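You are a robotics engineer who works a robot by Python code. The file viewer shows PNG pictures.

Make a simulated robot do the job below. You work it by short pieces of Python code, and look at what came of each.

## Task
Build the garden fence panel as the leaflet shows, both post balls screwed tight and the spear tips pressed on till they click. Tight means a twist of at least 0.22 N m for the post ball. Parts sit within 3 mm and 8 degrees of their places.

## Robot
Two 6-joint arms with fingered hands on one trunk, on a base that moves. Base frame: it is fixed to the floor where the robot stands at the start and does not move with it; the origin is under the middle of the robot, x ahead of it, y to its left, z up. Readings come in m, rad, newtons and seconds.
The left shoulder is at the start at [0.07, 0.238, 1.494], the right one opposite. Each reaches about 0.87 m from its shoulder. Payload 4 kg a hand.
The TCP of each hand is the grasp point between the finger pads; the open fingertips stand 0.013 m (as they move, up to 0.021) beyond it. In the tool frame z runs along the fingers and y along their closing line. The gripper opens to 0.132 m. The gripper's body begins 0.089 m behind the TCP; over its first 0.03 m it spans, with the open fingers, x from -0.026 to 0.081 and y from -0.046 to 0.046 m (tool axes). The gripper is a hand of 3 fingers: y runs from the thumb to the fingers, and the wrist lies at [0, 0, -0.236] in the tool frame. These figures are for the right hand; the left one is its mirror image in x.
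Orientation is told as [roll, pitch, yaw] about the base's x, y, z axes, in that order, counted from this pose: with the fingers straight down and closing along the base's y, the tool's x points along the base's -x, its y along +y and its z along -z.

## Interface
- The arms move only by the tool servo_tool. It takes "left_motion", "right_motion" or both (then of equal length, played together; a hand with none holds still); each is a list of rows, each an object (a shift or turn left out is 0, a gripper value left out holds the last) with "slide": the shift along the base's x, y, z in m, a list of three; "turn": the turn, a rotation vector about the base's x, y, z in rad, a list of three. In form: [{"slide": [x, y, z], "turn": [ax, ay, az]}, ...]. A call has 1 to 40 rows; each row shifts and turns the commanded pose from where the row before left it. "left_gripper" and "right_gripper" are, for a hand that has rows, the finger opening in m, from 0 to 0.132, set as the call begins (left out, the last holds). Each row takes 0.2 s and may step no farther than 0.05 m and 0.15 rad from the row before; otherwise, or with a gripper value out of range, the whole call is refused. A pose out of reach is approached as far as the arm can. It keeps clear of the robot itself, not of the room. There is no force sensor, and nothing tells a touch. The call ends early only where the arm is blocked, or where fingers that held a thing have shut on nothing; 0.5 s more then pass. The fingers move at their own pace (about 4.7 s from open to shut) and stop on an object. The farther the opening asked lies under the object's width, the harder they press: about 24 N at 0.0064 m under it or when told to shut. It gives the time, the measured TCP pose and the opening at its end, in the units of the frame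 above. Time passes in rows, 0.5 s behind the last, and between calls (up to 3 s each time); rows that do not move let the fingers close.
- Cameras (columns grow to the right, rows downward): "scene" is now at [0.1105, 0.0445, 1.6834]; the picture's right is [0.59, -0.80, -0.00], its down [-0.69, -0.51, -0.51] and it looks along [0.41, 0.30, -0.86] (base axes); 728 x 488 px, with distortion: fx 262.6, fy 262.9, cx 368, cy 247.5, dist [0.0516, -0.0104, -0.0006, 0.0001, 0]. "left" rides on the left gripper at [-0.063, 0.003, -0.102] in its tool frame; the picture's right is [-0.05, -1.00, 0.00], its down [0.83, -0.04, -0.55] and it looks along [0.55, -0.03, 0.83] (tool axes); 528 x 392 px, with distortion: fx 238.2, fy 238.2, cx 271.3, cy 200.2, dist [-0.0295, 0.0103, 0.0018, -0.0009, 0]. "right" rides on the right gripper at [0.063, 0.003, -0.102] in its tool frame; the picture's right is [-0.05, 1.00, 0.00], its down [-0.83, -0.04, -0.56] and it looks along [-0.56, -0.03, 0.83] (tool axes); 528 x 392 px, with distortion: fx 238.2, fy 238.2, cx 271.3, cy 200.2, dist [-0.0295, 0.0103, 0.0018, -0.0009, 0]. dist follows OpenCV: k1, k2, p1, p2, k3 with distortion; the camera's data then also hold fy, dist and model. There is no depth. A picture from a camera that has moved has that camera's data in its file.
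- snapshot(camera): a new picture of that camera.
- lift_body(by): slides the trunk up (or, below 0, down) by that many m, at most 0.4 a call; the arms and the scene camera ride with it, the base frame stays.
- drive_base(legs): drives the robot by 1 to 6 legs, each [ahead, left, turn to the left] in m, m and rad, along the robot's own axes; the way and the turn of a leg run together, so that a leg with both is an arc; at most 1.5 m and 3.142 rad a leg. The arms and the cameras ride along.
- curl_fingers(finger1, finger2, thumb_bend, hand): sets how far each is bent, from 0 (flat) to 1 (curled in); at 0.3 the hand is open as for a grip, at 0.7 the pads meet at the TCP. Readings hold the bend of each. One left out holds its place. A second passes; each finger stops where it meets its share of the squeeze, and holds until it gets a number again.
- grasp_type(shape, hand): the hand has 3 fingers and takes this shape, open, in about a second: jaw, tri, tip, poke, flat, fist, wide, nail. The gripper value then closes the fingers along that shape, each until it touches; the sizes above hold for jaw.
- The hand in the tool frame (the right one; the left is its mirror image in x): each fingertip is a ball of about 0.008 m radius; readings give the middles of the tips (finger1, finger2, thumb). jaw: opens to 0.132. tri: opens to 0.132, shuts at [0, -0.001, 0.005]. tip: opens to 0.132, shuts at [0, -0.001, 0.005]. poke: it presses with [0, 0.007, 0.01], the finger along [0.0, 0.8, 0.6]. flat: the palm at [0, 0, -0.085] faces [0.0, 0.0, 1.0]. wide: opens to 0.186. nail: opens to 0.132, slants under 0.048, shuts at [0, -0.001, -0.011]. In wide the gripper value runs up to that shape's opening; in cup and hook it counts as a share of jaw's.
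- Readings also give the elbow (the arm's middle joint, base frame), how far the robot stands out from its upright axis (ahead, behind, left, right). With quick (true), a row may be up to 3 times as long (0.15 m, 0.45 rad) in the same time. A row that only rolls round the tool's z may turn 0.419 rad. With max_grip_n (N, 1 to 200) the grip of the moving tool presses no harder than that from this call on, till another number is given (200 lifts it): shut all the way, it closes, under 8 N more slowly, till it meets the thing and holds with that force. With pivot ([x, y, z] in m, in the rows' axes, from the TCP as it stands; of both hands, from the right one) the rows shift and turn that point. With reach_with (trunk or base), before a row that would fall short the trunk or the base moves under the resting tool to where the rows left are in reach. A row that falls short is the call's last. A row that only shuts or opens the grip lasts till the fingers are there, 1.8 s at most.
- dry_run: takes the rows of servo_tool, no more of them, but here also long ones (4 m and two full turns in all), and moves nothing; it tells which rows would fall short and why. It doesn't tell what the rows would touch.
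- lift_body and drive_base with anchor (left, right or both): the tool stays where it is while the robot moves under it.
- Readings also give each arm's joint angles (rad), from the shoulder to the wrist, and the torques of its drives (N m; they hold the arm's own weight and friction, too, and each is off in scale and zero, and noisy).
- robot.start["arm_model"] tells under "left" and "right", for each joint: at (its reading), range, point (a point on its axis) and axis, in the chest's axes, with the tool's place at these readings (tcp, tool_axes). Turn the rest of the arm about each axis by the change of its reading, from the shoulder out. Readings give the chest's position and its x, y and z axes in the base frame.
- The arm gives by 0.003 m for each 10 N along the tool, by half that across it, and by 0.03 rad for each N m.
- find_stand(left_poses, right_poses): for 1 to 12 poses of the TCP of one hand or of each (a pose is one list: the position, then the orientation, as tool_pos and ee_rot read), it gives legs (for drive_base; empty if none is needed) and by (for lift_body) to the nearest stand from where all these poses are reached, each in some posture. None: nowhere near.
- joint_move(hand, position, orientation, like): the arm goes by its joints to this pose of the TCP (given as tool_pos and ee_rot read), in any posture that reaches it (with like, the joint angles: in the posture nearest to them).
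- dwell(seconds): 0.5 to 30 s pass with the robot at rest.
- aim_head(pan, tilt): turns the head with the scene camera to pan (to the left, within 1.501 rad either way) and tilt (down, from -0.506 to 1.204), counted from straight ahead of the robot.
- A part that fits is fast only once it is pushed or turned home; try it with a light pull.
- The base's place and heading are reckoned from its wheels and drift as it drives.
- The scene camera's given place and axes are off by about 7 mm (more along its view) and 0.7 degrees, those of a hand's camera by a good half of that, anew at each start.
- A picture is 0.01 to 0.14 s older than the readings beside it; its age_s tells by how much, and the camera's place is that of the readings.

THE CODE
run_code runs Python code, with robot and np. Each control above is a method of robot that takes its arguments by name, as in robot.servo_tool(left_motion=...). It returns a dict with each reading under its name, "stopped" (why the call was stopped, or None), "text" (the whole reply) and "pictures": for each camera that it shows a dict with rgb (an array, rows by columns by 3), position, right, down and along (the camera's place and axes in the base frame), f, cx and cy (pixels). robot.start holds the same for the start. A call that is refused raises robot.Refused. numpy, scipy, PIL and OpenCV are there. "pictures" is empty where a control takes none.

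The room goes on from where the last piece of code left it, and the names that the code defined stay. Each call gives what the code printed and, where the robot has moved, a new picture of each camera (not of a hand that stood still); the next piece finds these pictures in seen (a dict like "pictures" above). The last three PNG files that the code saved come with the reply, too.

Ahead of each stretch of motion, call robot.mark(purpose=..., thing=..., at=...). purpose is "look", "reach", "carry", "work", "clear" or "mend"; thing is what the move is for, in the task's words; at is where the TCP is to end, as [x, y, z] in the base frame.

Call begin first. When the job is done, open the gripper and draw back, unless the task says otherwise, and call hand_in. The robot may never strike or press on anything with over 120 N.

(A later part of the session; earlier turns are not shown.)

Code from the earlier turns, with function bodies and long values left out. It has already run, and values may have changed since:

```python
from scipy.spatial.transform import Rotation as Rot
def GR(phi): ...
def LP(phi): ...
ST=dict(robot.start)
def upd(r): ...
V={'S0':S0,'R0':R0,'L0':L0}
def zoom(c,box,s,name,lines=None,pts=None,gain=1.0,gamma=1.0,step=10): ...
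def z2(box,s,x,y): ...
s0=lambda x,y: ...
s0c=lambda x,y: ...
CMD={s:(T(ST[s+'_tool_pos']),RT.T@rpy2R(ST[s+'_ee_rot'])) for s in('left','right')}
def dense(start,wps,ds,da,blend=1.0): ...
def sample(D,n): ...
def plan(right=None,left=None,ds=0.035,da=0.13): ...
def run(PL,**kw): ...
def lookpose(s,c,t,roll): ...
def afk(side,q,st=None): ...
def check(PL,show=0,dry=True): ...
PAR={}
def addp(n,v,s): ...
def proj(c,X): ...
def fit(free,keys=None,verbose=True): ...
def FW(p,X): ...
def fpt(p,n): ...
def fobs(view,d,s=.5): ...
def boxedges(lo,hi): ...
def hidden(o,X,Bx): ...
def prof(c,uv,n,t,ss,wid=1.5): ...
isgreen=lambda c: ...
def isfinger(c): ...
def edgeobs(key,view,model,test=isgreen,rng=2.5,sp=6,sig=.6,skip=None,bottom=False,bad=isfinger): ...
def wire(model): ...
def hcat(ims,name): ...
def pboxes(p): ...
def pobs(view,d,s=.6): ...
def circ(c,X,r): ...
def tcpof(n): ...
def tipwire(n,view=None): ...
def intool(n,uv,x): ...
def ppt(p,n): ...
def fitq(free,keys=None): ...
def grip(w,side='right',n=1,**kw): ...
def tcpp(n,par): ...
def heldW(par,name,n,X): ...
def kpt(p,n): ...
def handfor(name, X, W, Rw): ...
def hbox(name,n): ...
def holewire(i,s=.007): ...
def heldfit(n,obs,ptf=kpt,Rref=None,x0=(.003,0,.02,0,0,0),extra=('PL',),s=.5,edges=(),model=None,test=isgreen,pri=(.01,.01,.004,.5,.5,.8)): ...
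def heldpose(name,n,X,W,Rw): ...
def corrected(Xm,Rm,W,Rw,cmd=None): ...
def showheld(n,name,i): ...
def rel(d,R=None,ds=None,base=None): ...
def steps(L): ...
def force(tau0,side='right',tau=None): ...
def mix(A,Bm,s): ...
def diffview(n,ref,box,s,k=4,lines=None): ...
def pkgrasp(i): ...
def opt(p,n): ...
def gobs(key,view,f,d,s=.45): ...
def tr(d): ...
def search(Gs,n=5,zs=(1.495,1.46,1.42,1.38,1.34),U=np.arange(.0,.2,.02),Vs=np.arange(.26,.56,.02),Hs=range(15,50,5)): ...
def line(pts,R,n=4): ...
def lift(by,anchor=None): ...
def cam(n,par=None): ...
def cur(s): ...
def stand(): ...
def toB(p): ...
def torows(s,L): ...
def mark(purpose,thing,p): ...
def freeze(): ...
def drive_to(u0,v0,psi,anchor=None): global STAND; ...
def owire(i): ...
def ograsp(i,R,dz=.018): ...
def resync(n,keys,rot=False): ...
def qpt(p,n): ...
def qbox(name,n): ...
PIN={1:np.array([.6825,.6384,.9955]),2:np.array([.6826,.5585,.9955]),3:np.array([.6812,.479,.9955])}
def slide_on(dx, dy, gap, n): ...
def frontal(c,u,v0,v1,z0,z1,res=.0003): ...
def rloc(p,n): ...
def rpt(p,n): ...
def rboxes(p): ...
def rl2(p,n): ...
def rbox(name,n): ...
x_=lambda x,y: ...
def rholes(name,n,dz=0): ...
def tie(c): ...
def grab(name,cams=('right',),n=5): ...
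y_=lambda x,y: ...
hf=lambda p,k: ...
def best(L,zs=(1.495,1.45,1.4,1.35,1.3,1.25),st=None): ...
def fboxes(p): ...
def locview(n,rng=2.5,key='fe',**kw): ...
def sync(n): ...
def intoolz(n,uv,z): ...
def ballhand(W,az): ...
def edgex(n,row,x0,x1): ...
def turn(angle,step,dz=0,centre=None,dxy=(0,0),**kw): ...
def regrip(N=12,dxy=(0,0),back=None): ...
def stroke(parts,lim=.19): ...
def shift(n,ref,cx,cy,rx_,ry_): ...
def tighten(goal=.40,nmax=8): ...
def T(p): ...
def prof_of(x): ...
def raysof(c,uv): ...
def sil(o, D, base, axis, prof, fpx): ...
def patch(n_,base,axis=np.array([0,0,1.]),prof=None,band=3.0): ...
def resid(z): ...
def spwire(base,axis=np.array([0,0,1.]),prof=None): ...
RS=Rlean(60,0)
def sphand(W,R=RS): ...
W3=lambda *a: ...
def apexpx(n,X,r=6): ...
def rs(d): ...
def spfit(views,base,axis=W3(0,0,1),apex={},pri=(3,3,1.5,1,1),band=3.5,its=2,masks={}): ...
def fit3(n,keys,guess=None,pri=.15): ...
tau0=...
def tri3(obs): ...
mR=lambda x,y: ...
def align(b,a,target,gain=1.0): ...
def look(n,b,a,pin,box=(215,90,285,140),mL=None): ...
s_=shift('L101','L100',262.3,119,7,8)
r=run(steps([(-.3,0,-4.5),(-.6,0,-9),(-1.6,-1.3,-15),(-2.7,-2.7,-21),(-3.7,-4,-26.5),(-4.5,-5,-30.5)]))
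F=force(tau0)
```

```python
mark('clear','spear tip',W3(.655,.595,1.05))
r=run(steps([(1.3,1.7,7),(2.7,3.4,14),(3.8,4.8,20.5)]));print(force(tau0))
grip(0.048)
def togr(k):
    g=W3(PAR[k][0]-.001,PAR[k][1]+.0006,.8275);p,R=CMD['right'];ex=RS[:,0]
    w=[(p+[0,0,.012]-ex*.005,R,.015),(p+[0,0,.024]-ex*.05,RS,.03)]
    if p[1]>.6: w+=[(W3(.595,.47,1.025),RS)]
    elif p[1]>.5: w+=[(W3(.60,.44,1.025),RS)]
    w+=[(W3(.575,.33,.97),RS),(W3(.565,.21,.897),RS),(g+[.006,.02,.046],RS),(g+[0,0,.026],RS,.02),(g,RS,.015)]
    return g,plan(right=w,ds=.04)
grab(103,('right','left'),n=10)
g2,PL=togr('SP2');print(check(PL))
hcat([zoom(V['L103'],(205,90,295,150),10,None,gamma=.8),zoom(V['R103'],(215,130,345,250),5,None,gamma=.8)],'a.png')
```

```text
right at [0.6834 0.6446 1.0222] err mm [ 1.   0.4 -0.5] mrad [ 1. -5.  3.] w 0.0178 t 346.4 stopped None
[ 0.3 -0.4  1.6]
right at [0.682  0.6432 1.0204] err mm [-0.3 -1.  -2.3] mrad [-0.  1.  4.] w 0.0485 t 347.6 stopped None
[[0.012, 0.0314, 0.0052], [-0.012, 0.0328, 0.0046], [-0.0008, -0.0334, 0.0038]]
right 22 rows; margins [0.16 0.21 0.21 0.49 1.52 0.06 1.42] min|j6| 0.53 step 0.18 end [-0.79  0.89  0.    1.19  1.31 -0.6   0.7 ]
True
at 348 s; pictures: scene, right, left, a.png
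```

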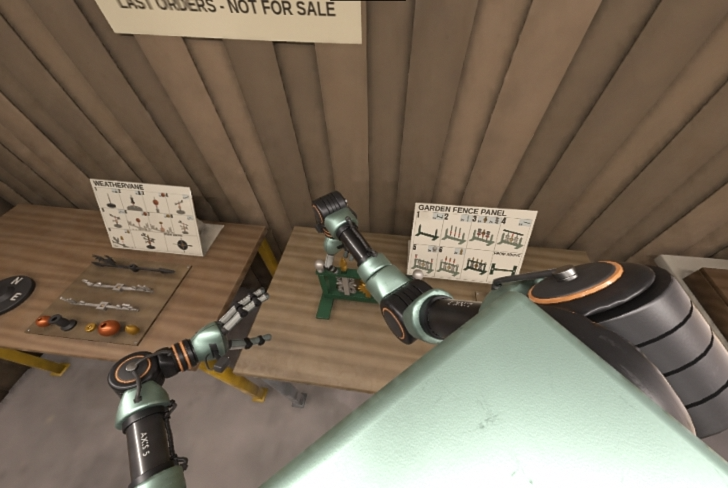

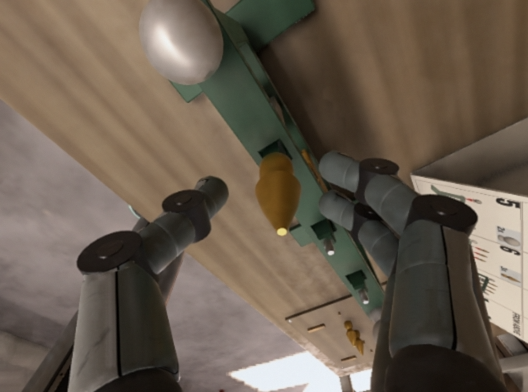

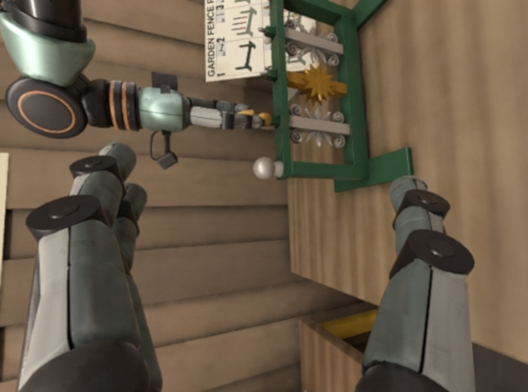

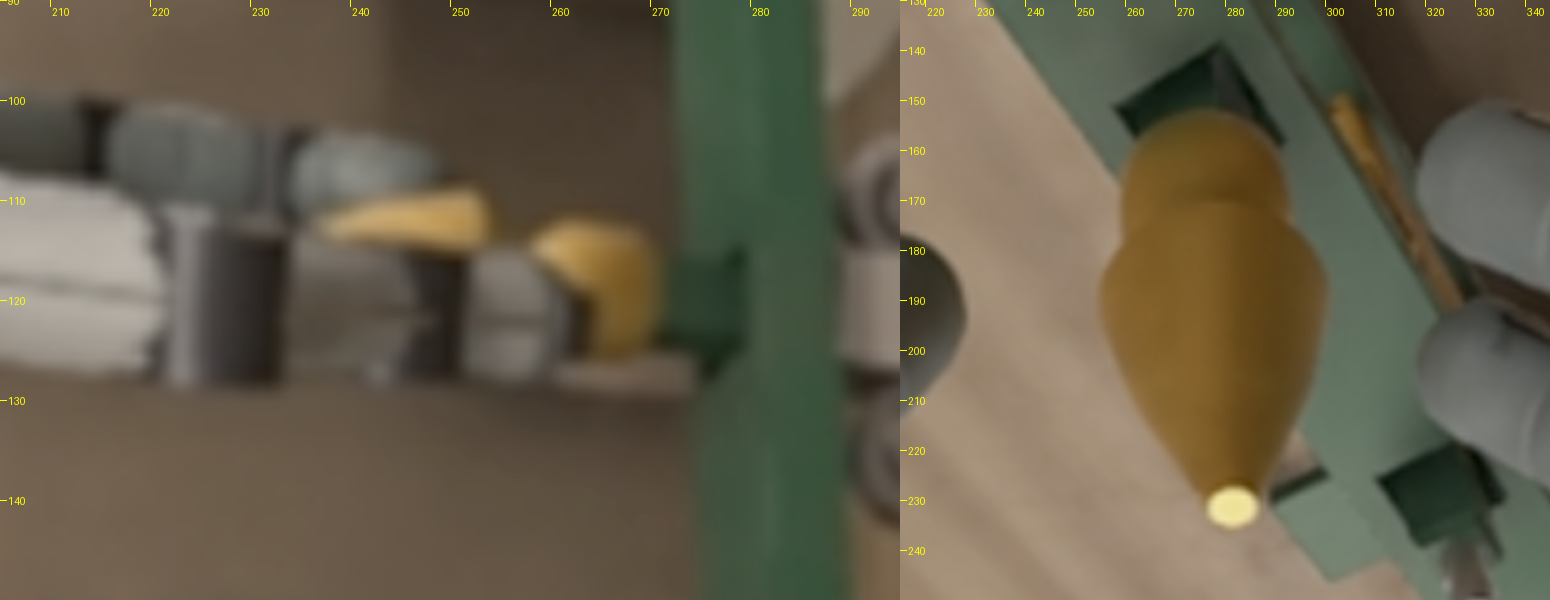

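```python
mark('reach','spear tip',g2)
run(PL);grab(104,('right','left'),n=10);sync('R104')
X,A=fit3('R104',['SP2','SP3'])
hcat([zoom(V['R88'],(215,140,345,250),5,None,gamma=.8),zoom(V['R104'],(215,140,345,250),5,None,gamma=.8)],'a.png')
locview('L104')
zoom(V['L104'],(215,90,295,150),12,'b.png',gamma=.8,step=5)
def edge_x(n,y0,y1,x0,x1):
    g=V[n]['rgb'][y0:y1,x0:x1].astype(float);g=(g[:,:,0]-g[:,:,1]*.9).mean(0);return np.round(g,0)
for n_,y0 in [('L96',118),('L97',119),('L98',119),('L102',118),('L103',117),('L104',117)]:
    print(n_,np.round(V[n_]['rgb'][y0:y0+5,266:275,0].astype(float).mean(0)),np.round(shift(n_,'L98',280,160,12,20),2))
```

```text
right at [0.5495 0.0506 0.8268] err mm [ 0.2 -0.8 -0.7] mrad [-2.  0.  7.] w 0.0485 t 353.1 stopped None
cam [ 1.3  1.3 -2.1] read [ 0.2 -0.8 -0.7]
{'SP2': array([278.8889, 222.4197]), 'SP3': array([335.6757, 295.3463])} [ 1.99  0.58 -1.59] [-0.01 -0.05  0.01  0.08  0.06 -0.09 -0.34]
apex in tool [ -0.3   2.1 -22.3]
L96 [103.  99.  93.  83.  64.  43.  31.  31.  31.] [-0.17 -0.3 ]
L97 [110. 106. 100.  90.  72.  50.  34.  30.  30.] [-0.08  0.04]
L98 [112. 109. 106.  99.  83.  60.  40.  33.  31.] [0. 0.]
L102 [111. 109. 105.  99.  85.  63.  42.  34.  32.] [-0.05 -0.1 ]
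L103 [103. 100.  96.  89.  77.  58.  40.  32.  31.] [-0.17 -0.25]
L104 [133. 125. 118. 107.  89.  65.  43.  36.  36.] [-0.02 -0.06]
at 353 s; pictures: scene, right, a.png, b.png
```

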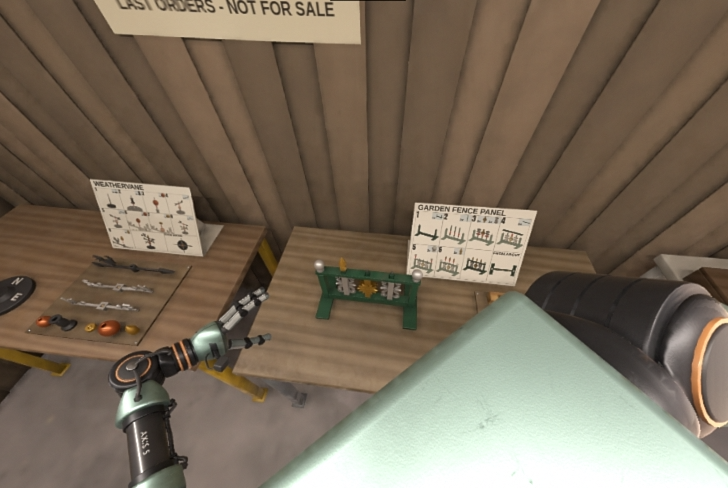

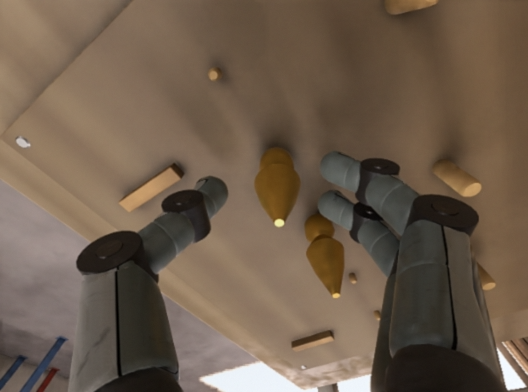

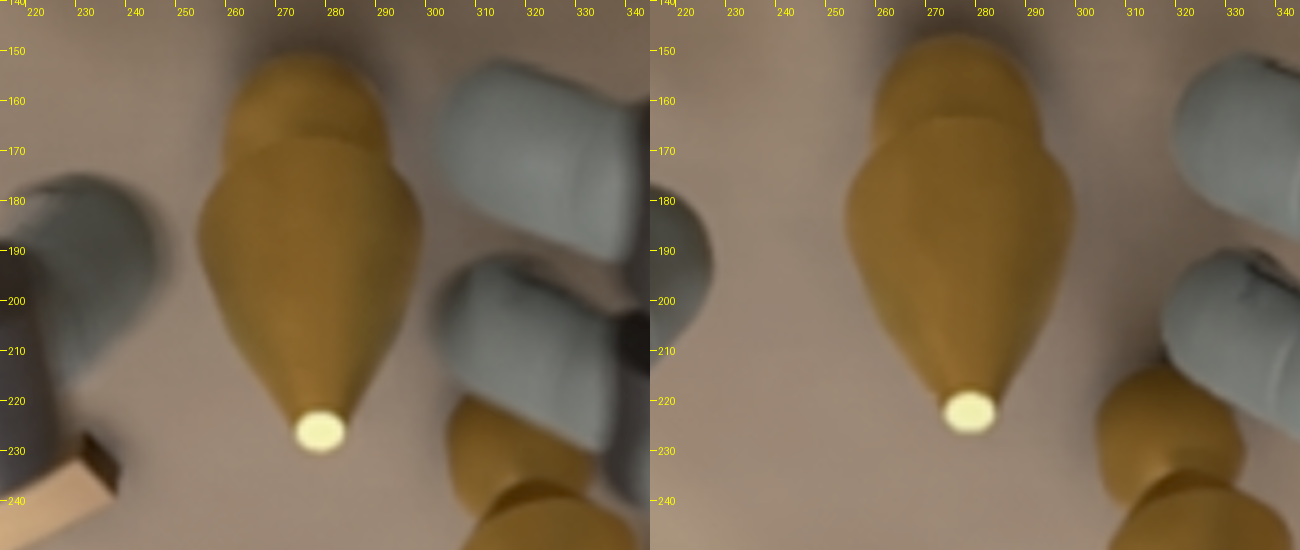

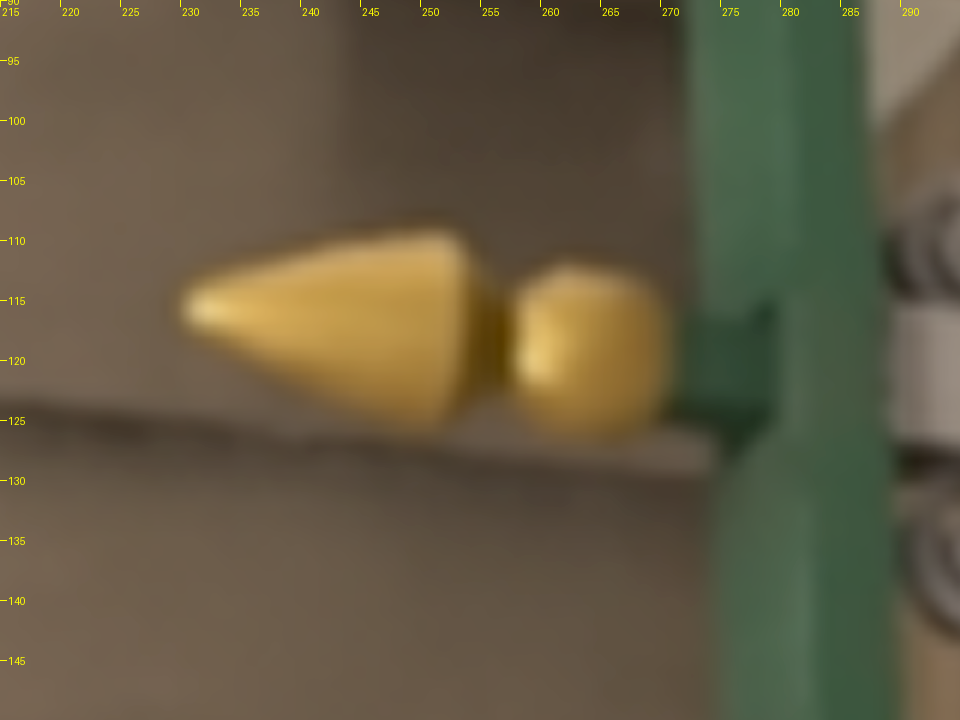

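```python
r=grip(0.0,max_grip_n=10)
f=np.array(r['right_fingertips'])
if .010<r['right_width']<.024:
    mark('carry','spear tip',W3(.6825,.561,1.022))
    r=run(steps([(0,0,6),(0,0,14),(0,0,22),(0,0,30)]));print(r['right_fingertips'])
grab(105,('right',))
hcat([zoom(V['R104'],(215,140,345,250),6,None,gamma=.8),zoom(V['R105'],(215,140,345,250),6,None,gamma=.8)],'a.png')
locview('R103')
for i in (2,3):
    print(i,apexpx('R103',np.array(PIN[i]),4))
P2=tri3([('R103',apexpx('R103',np.array(PIN[2]),4)),('L104',W3(260,73))])
P3=tri3([('R103',apexpx('R103',np.array(PIN[3]),4)),('R72',W3(127,84.3)),('R71',W3(153,47.5)),('L104',W3(258.5,28.8))])
zoom(cam('L104'),(245,15,295,90),12,'b.png',lines=[[P_,P_-[0,0,.012]] for P_ in (P2,P3)],gamma=.8,step=5)
```

```text
right at [0.5494 0.0503 0.8269] err mm [ 0.2 -1.1 -0.6] mrad [-2.  0.  7.] w 0.0165 t 355.4 stopped None
[[0.0118, 0.019, 0.0051], [-0.0124, 0.016, 0.0041], [0.0, -0.0149, 0.0042]]
right at [0.5507 0.0513 0.8559] err mm [ 1.4 -0.1 -1.6] mrad [-3.  1.  7.] w 0.0162 t 356.6 stopped None
[[0.0118, 0.019, 0.0051], [-0.0117, 0.0157, 0.0051], [0.0, -0.0149, 0.0042]]
2 [330.4554 252.4448]
3 [365.3242 301.8993]
[0.6829 0.5589 0.9961] [-0.  -0.2 -0.3 -0.2]
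[0.6818 0.4787 0.9966] [-0.6  0.   0.4 -0.  -0.1 -0.3 -0.8 -0.6]
at 357 s; pictures: scene, right, a.png, b.png
```

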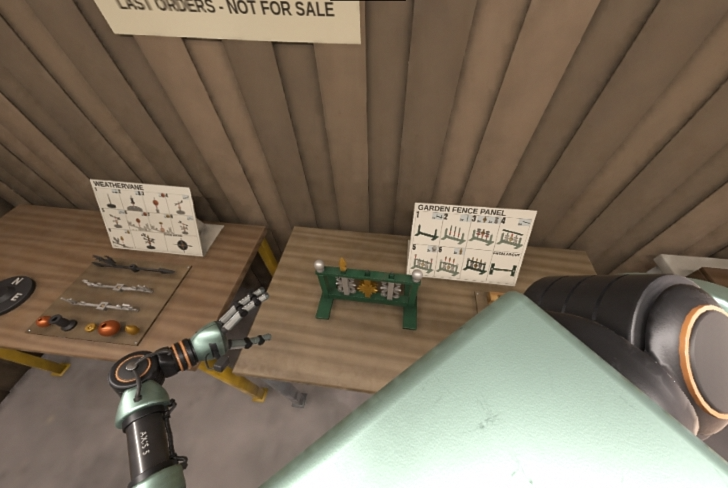

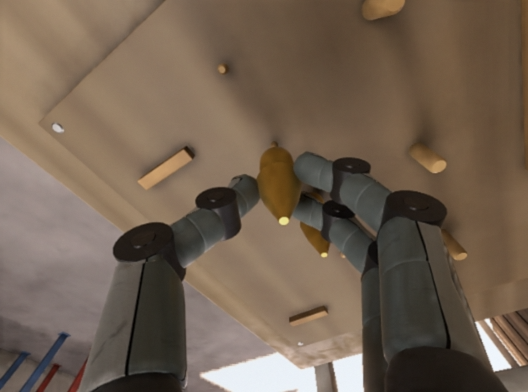

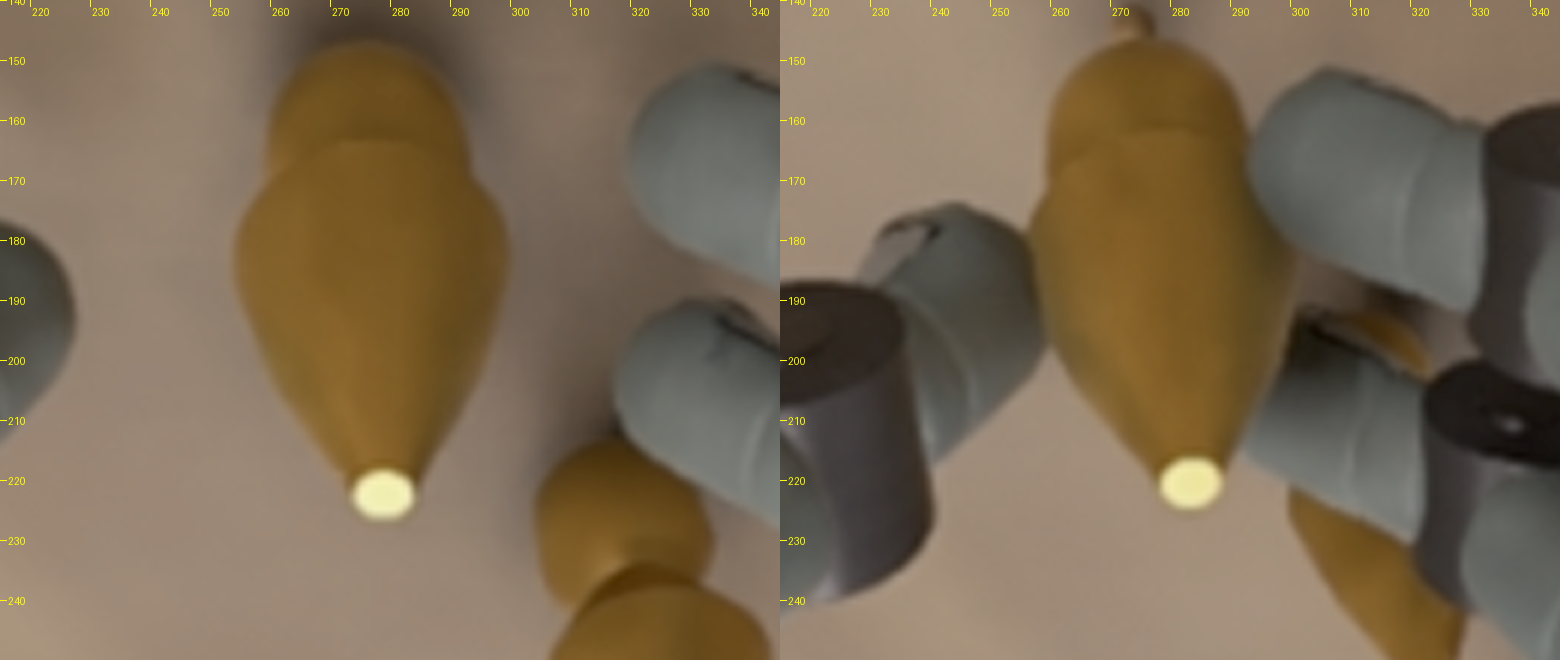

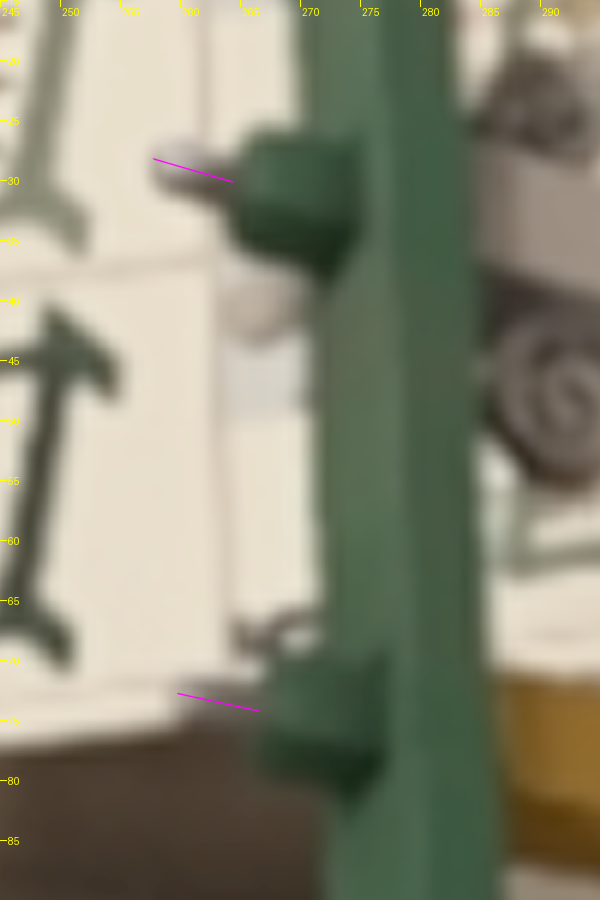

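```python
def inhand(n,zb=.0387):
    pt,Rt=tcpof('R%d'%n);A=apexpx('R%d'%n,pt+Rt@W3(0,.003,-.022),9)
    b,a=spfit(['R%d'%n],pt+Rt@W3(0,.002,zb),apex={'R%d'%n:A},pri=(5,5,.05,5,5),masks={'R%d'%n:lambda x,y:(x<286)&(y<172)|(y>205)&(y<216)&(x<290)})
    bt,at=(b-pt)@Rt,a@Rt;print('base in tool',np.round(bt*1e3,1),'axis',np.round(np.degrees(at[:2]),1),A);return bt,at
def hover(bt,at,pin,gap=.005,off=W3(.3,-.9,-3)*1e-3):
    D=Rot.from_rotvec(np.cross(RS@at,[0,0,1.])).as_matrix();R=D@RS
    return pin+[0,0,gap]-R@bt-off,R
bt,at=inhand(105);h,Rh=hover(bt,at,P2);print(h)
PL=plan(right=[(W3(.556,.12,.868),RS),(W3(.563,.21,.897),RS),(W3(.575,.33,.97),RS),(W3(.61,.45,1.03),Rh),(W3(.655,.52,1.05),Rh),(h+[-.003,-.005,.008],Rh,.025),(h,Rh,.012)],ds=.04)
if check(PL):
    r=run(PL);print(r['right_fingertips']);tau0=np.array(r['right_joint torques']);print(tau0)
    grab(106,('right','left'),n=8);sync('R106');locview('L106');locview('R106')
    pt,Rt=tcpof('R106');print('by right cam vs pin',np.round((pt+Rt@bt-P2)*1e3,1),np.round(np.degrees(Rt@at)[:2],1))
    mR=lambda x,y:(x<286)&(y<172)|(y>205)&(y<216)&(x<290)
    b,a=look(106,pt+Rt@bt,Rt@at,P2,box=(215,45,285,95))
```

```text
spfit d [ 0.12  1.13  0.    1.67 -1.79] rms 0.28
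base in tool [ 1.   1.5 38.7] axis [-0.9  2.5] [283.4034 220.5939]
[0.6796 0.561  1.0427]
right 17 rows; margins [0.21 0.31 0.29 0.5  1.59 0.05 1.43] min|j6| 0.55 step 0.18 end [ 0.34  0.14  0.    1.56  0.09 -1.9   1.22]
right at [0.6806 0.5601 1.0405] err mm [ 1.  -0.9 -2.2] mrad [4. 4. 3.] w 0.0159 t 361.1 stopped None
[[0.0123, 0.0179, 0.0051], [-0.0117, 0.0157, 0.0051], [0.0, -0.0149, 0.0042]]
[11.51  2.82 -0.27  6.05  0.1   0.06  0.07]
cam [ 1.   0.  -2.6] read [ 1.  -0.9 -2.2]
by right cam vs pin [0.6 1.1 5.2] [ 0.3 -0.3]
spfit d [ 0.78  0.75  3.53 -0.56  2.64] rms 0.45
[0.6843 0.5608 1.0048] tilt [-0.3  2.4] tool [ 2.   2.  35.2] [-1.1 -0.7] vs pin [1.4 1.9 8.7] apex px [280.2681 220.576 ]
at 361 s; pictures: scene, right, a.png, b.png
```

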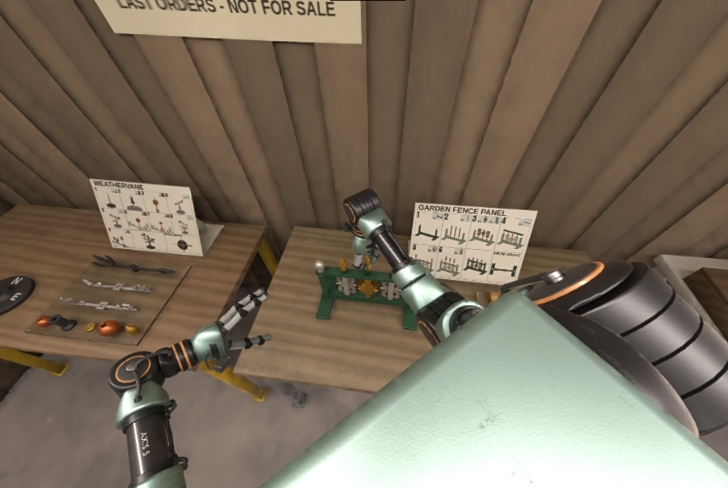

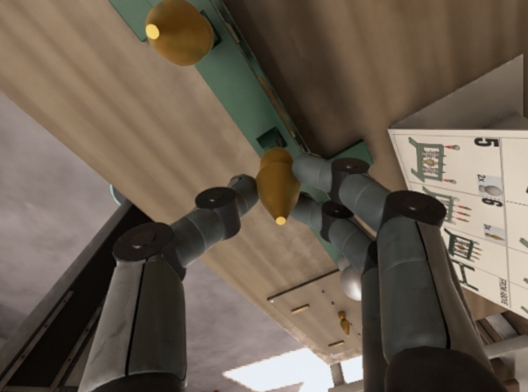

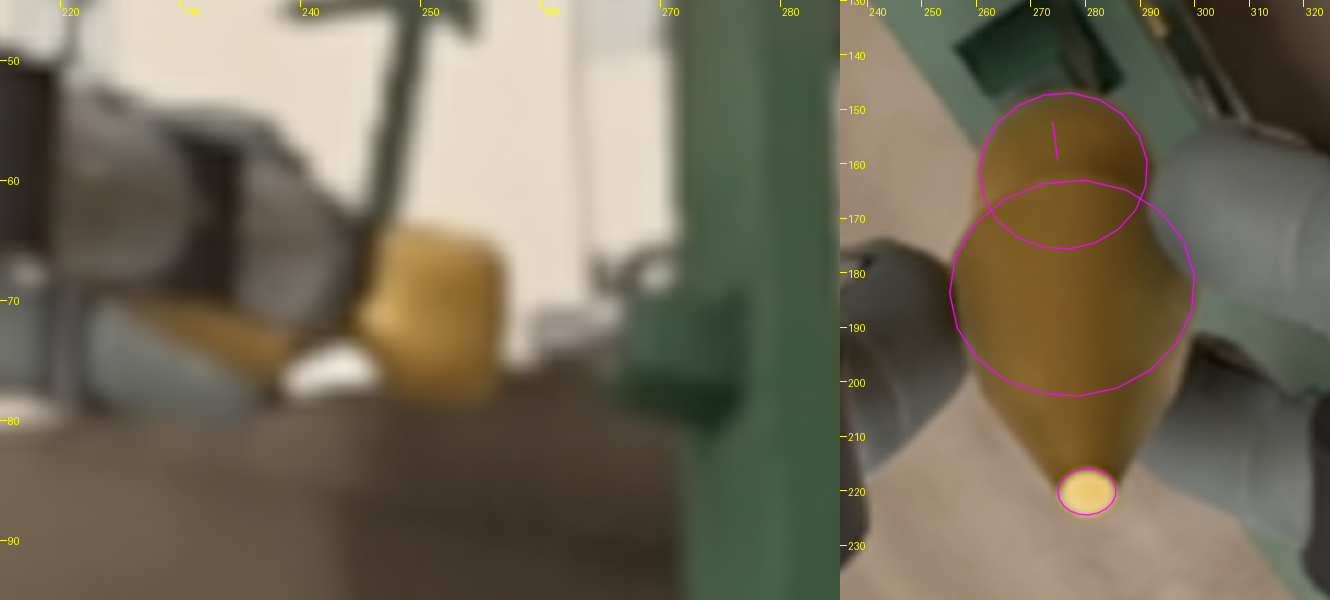

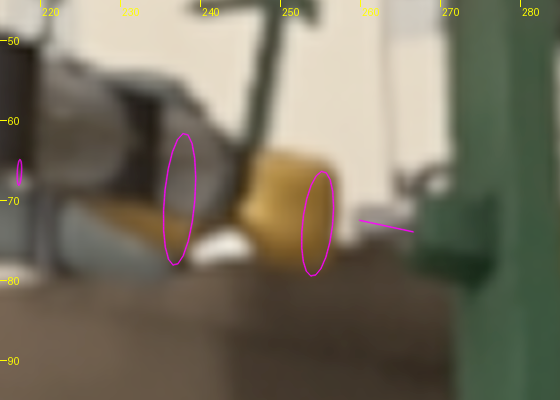

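```python
LASTR='R106'
tg=align(b,a,b+W3(-.6,0,-4)*1e-3,gain=.6)
r=run({'right':[tg,(tg[0]-[0,0,.0035],tg[1]),(tg[0]-[0,0,.0065],tg[1]),(tg[0]-[0,0,.0095],tg[1])]});print(force(tau0),r['right_fingertips'])
grab(107,('right','left'),n=8);sync('R107');locview('L107');locview('R107')
hcat([zoom(cam('L107'),(215,45,285,95),12,None,gamma=.8),zoom(cam('R107'),(235,130,325,240),600/110,None,gamma=.8,lines=[[P2,P2-[0,0,.012]]])],'a.png')
pt,Rt=tcpof('R107');print(apexpx('R107',pt+Rt@W3(0,.003,-.022),9))
```

```text
right at [0.6803 0.559  1.0267] err mm [ 1.2 -1.1 -2.5] mrad [-4.  3.  3.] w 0.016 t 362.3 stopped None
[-0.4  0.6  4.6] [[0.0123, 0.0179, 0.0051], [-0.0121, 0.015, 0.0036], [0.0, -0.0149, 0.0042]]
cam [ 1.9 -0.4 -1. ] read [ 1.2 -1.1 -2.5]
[282.1406 222.3448]
at 362 s; pictures: scene, right, a.png
```

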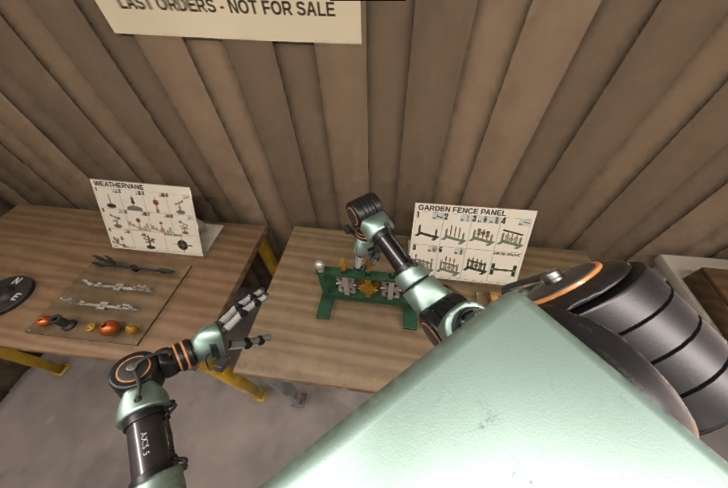

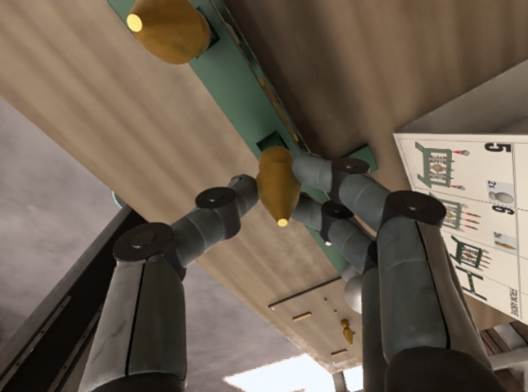

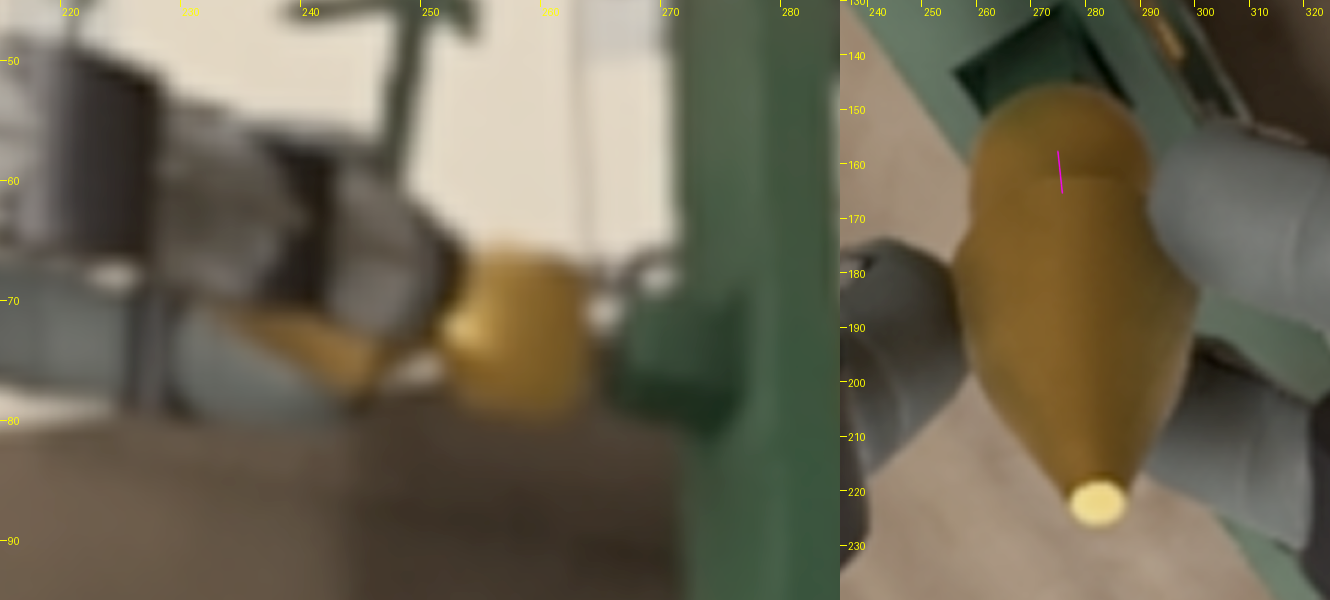

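```python
mark('work','spear tip',CMD['right'][0]-[0,0,.01])
r=run(steps([(0,0,-2),(-.2,-.1,-5),(-.4,-.3,-8),(-.7,-.5,-11)]),right_gripper=0.0,max_grip_n=20);F=force(tau0);print(F,r['right_fingertips'])
grab(108,('right','left'),n=8);s_=shift('L108','L107',259,73,5,7);print(s_)
if F[2]<15 and r['right_width']>.012:
    r=run(steps([(-1,-.8,-4),(-2,-1.6,-8),(-3,-2.4,-12)]));F=force(tau0);print(F,r['right_fingertips'])
grab(109,('right','left'),n=8);sync('R109')
for n_,y0 in [('L107',71),('L108',72),('L109',72)]:
    print(n_,np.round(V[n_]['rgb'][y0:y0+5,261:274,0].astype(float).mean(0)),np.round(shift(n_,'L98',280,160,12,20),2))
hcat([zoom(V[n_],(235,55,285,90),10,None,gamma=.8,step=5) for n_ in ['L107','L108','L109']],'a.png')
hcat([zoom(V[n_],(235,130,325,240),5,None,gamma=.8) for n_ in ['R107','R108','R109']],'b.png')
```

```text
right at [0.6805 0.56   1.0207] err mm [2.1 0.4 2.5] mrad [-3. -2.  4.] w 0.0159 t 363.4 stopped None
[ 0.1  0.4 10.5] [[0.0121, 0.0174, 0.0037], [-0.0117, 0.0146, 0.0046], [0.0005, -0.0141, 0.0043]]
[3.739  1.1033]
right at [0.6775 0.5593 1.0205] err mm [ 2.1  2.1 14.3] mrad [  5. -17.   7.] w 0.0178 t 364.2 stopped None
[ 0.9  0.4 30.1] [[0.0125, 0.0194, 0.0039], [-0.0117, 0.0146, 0.0046], [0.0001, -0.0134, 0.0028]]
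cam [ 3.   3.2 13.2] read [ 2.1  2.1 14.3]
L107 [102.  97.  91.  91.  94.  80.  56.  50.  47.  42.  40.  38.  35.] [-0.23 -0.12]
L108 [125. 115. 109. 103.  97.  92.  83.  67.  47.  36.  34.  34.  32.] [-0.19 -0.24]
L109 [136. 122. 111. 104.  98.  94.  88.  76.  57.  41.  34.  32.  31.] [-0.05 -0.05]
at 364 s; pictures: scene, right, a.png, b.png
```

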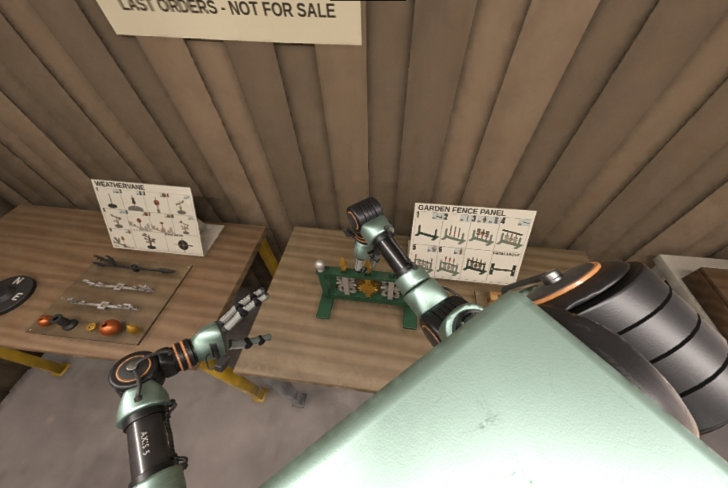

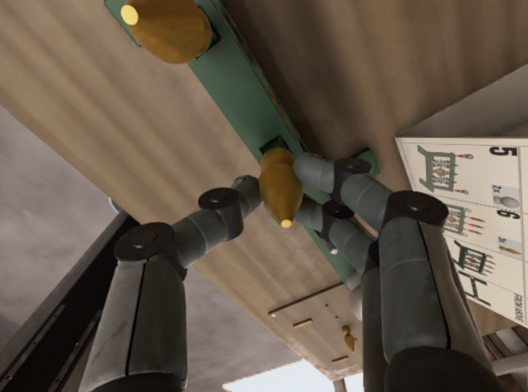

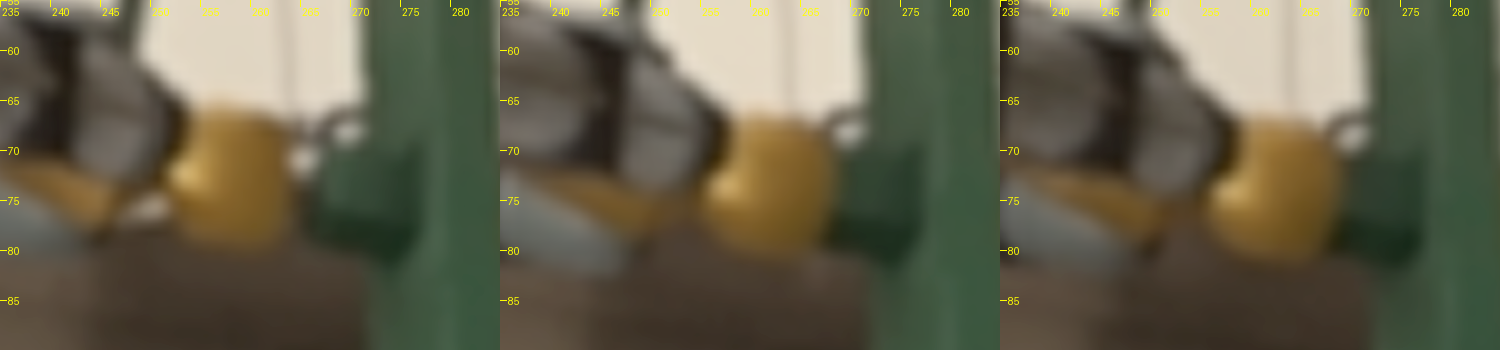

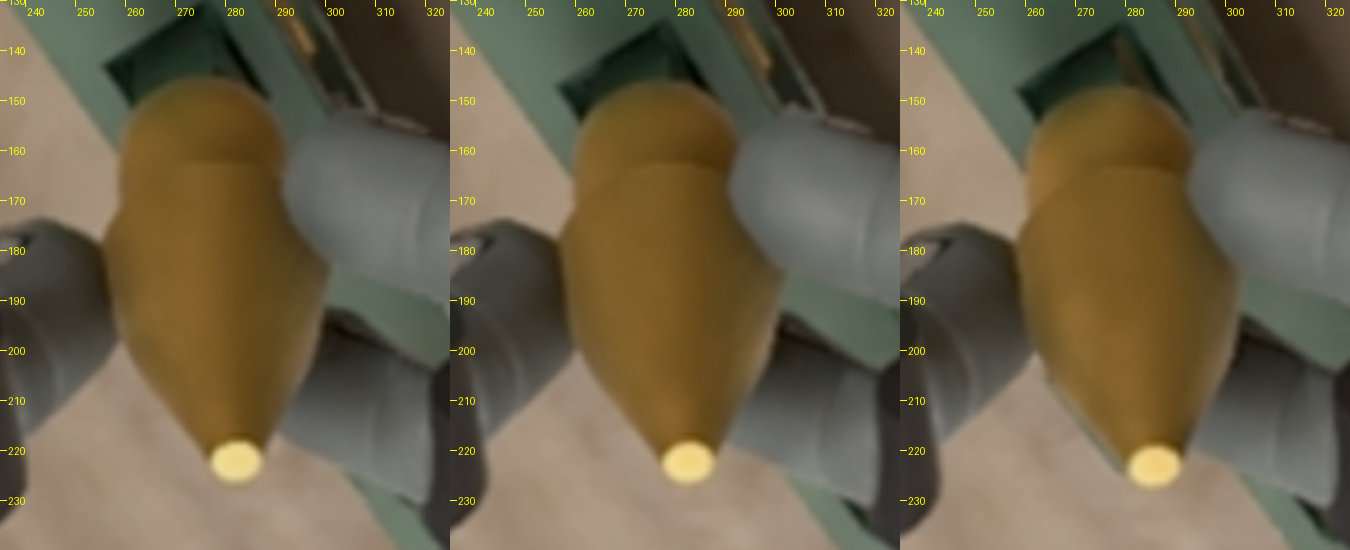

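```python
r=run(steps([(1.6,1,8),(3.2,2,16),(3.6,2.3,21),(3.6,2.3,24)]));F=force(tau0);print(F,r['right_fingertips'])
grab(110,('right','left'),n=8);sync('R110');print(shift('L110','L109',263,74,5,7))
hcat([zoom(V[n_],(245,58,285,88),12,None,gamma=.65,gain=1.2,step=5) for n_ in ['L107','L109','L110']],'a.png')
```

```text
right at [0.681  0.5581 1.0279] err mm [ 2.  -1.4 -2.3] mrad [ 1. -1.  5.] w 0.0159 t 365.5 stopped None
[-0.1  1.4  0.2] [[0.0117, 0.0183, 0.0052], [-0.0117, 0.0146, 0.0046], [0.0005, -0.0143, 0.0028]]
cam [ 2.1  0.9 -3.7] read [ 2.  -1.4 -2.3]
[-4.7921 -1.9927]
at 365 s; pictures: scene, right, a.png
```

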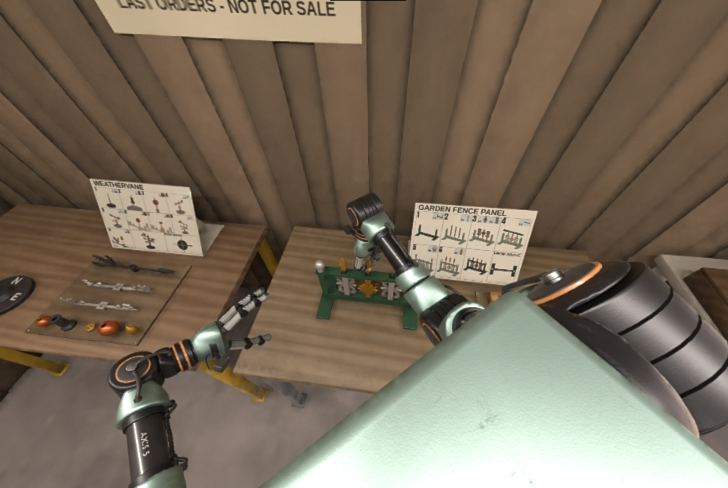

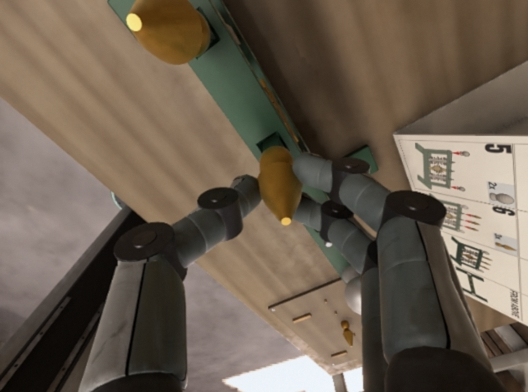

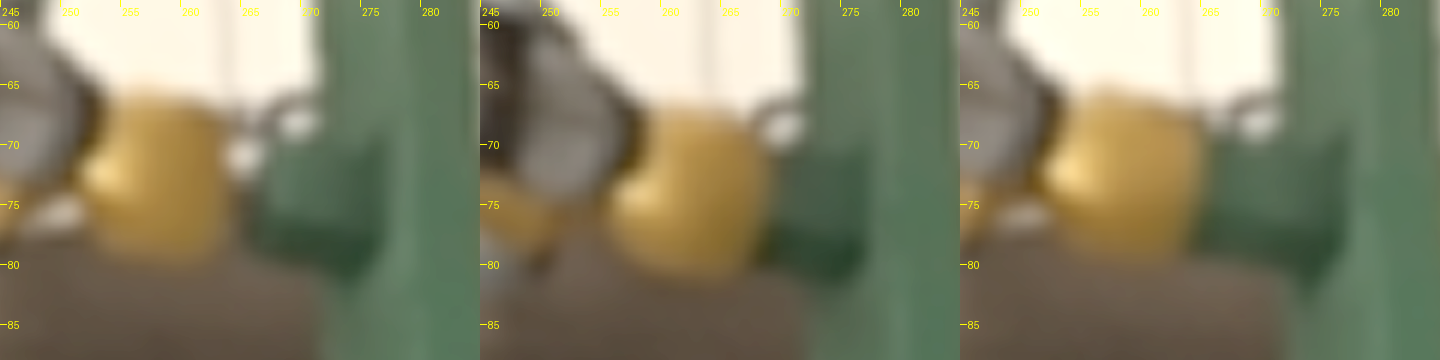

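```python
r=run(steps([(0,.2,-4),(0,.3,-7.5),(-.3,.2,-10.5)]));F=force(tau0);print(F)
grab(111,('left',),n=8);print(shift('L111','L109',263,74,5,7))
if F[2]>2 and cur('right')[0][2]<1.0235:
    mark('clear','spear tip',W3(.655,.515,1.045))
    grip(0.048)
    grab(112,('right','left'),n=8)
    PAR['SP3g']=np.array(PAR['SP3'])+W3(.5,.9,0)*1e-3
    g3,PL=togr('SP3g');del PAR['SP3g']
    if ST['right_width']>.04 and check(PL):
        mark('reach','spear tip',g3);run(PL);grab(113,('right','left'),n=10);sync('R113')
        pt,Rt=tcpof('R113');print(apexpx('R113',pt+Rt@W3(0,.002,-.022),9))
        hcat([zoom(V[n_],(215,140,345,250),4,None,gamma=.8) for n_ in ['R88','R104','R113']],'a.png')
        zoom(V['L113'],(215,10,305,140),7,'b.png',gamma=.8,step=5)
```

```text
right at [0.6809 0.5583 1.0218] err mm [ 2.2 -1.5  2.1] mrad [ 1. -3.  6.] w 0.0158 t 366.6 stopped None
[0.4 1.3 6.6]
[-1.1869 -0.6684]
right at [0.6804 0.5587 1.0182] err mm [ 1.7 -1.1 -1.5] mrad [ 0. -3.  3.] w 0.0486 t 367.8 stopped None
[[0.0117, 0.0332, 0.0046], [-0.011, 0.0315, 0.0041], [0.0006, -0.0327, 0.0033]]
right 21 rows; margins [0.11 0.33 0.19 0.49 1.22 0.09 1.43] min|j6| 0.48 step 0.25 end [-0.75  0.88  0.    0.96  1.59 -0.6   0.34]
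right at [ 0.5505 -0.0095  0.8266] err mm [ 1.2 -1.6 -0.9] mrad [-4. -0.  6.] w 0.0486 t 373.0 stopped None
cam [ 2.5 -0.8 -0.5] read [ 1.2 -1.6 -0.9]
[274.6662 223.9749]
at 373 s; pictures: scene, right, a.png, b.png
```

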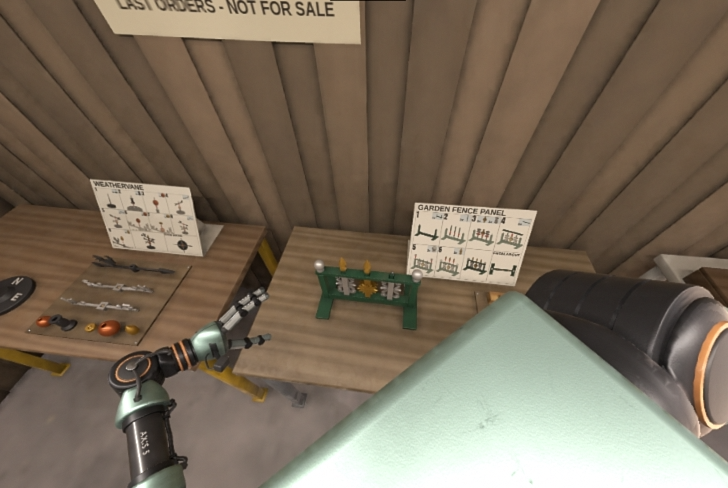

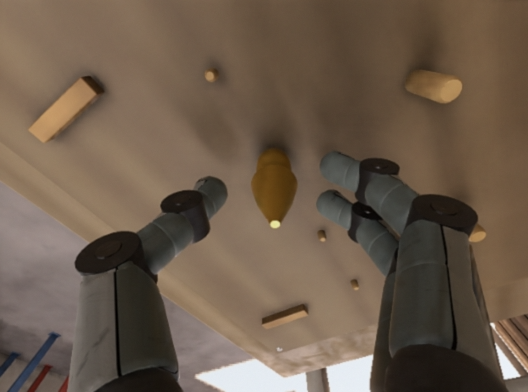

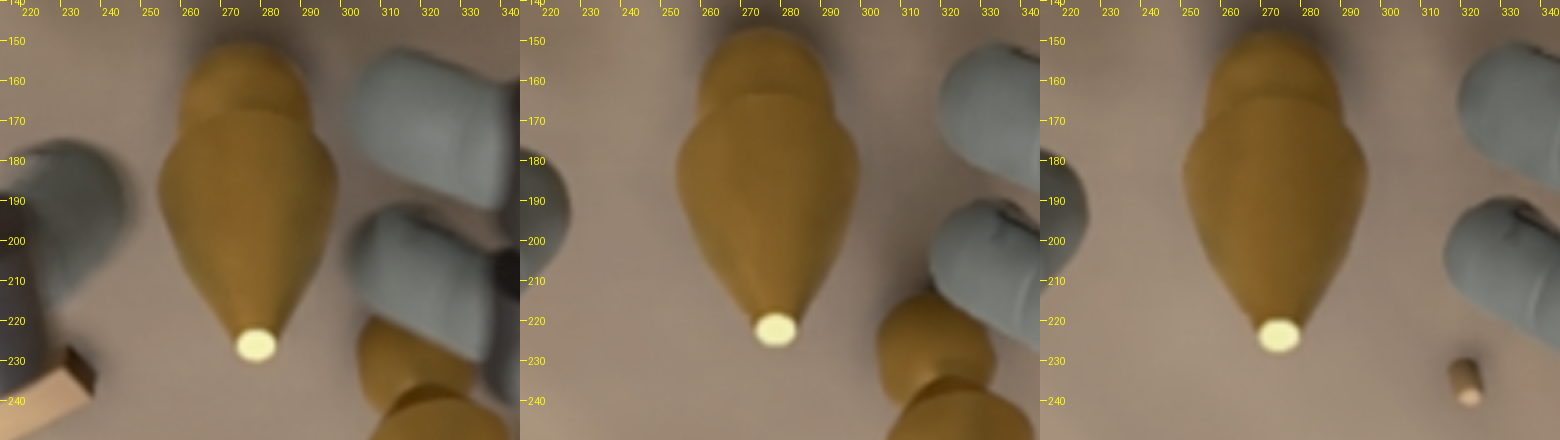

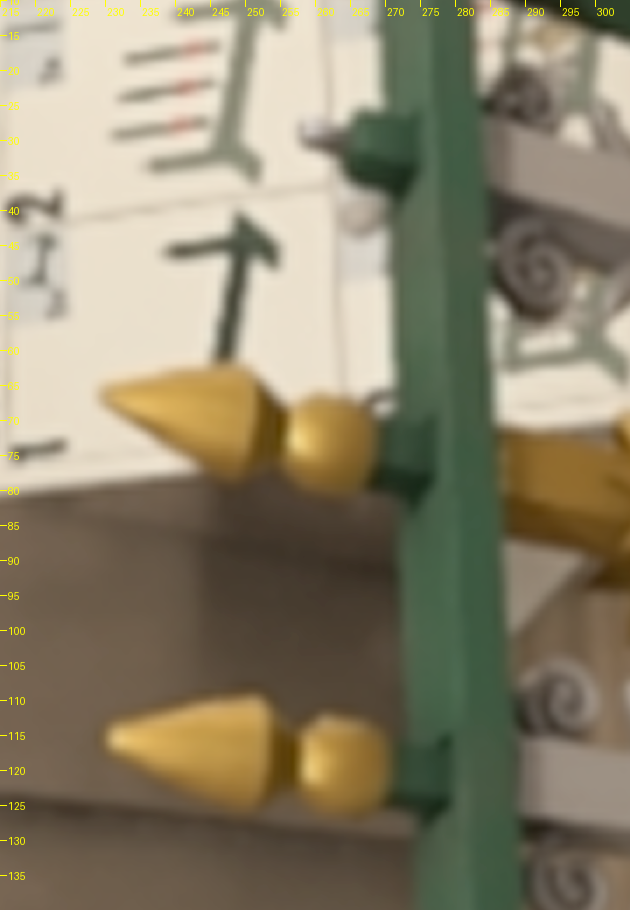

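```python
print(np.round(V['L113']['rgb'][72:77,261:274,0].astype(float).mean(0)),np.round(shift('L113','L98',280,160,12,20),2))
pp=rel(W3(-1.5,.85,0)*1e-3)
r=run({'right':[pp]*8},right_gripper=0.0,max_grip_n=10);print(r['right_fingertips'])
if .010<r['right_width']<.022:
    mark('carry','spear tip',W3(.681,.48,1.022))
    r=run(steps([(0,0,6),(0,0,14),(0,0,22),(0,0,30)]));print(r['right_fingertips'])
grab(114,('right',))
hcat([zoom(V['R113'],(215,140,345,250),6,None,gamma=.8),zoom(V['R114'],(215,140,345,250),6,None,gamma=.8)],'a.png')
locview('R112');locview('L113')
A3=apexpx('R112',P3,4);print(A3)
P3=tri3([('R112',A3),('R72',W3(127,84.3)),('R71',W3(153,47.5)),('L113',W3(258.5,28.8))])
zoom(cam('R112'),(290,200,370,290),8,'b.png',lines=[[P3,P3-[0,0,.012]]],gamma=.8)
bt,at=inhand(114)
```

```text
[165. 150. 138. 128. 120. 113. 103.  84.  57.  40.  38.  40.  38.] [-0.21 -0.24]
right at [ 0.5497 -0.0081  0.8253] err mm [ 2.  -1.  -2.2] mrad [-4. -0.  6.] w 0.0177 t 374.9 stopped None
[[0.0119, 0.0147, 0.0051], [-0.0113, 0.0139, 0.0049], [0.0002, -0.0182, 0.0033]]
right at [ 0.5499 -0.0077  0.8568] err mm [ 2.2 -0.7 -0.7] mrad [-2.  2.  4.] w 0.0176 t 376.2 stopped None
[[0.0119, 0.0147, 0.0051], [-0.0113, 0.0139, 0.0049], [0.0004, -0.0181, 0.0038]]
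[331.7443 252.3607]
[0.6812 0.4791 0.9951] [-0.4  0.6  0.6 -0.1 -0.3 -0.4  0.1 -0.5]
spfit d [-0.55 -1.07  0.   -4.9   0.97] rms 0.23
base in tool [-1.2  2.1 38.7] axis [-1.8 -4.7] [267.6131 226.5354]
at 376 s; pictures: scene, right, a.png, b.png
```

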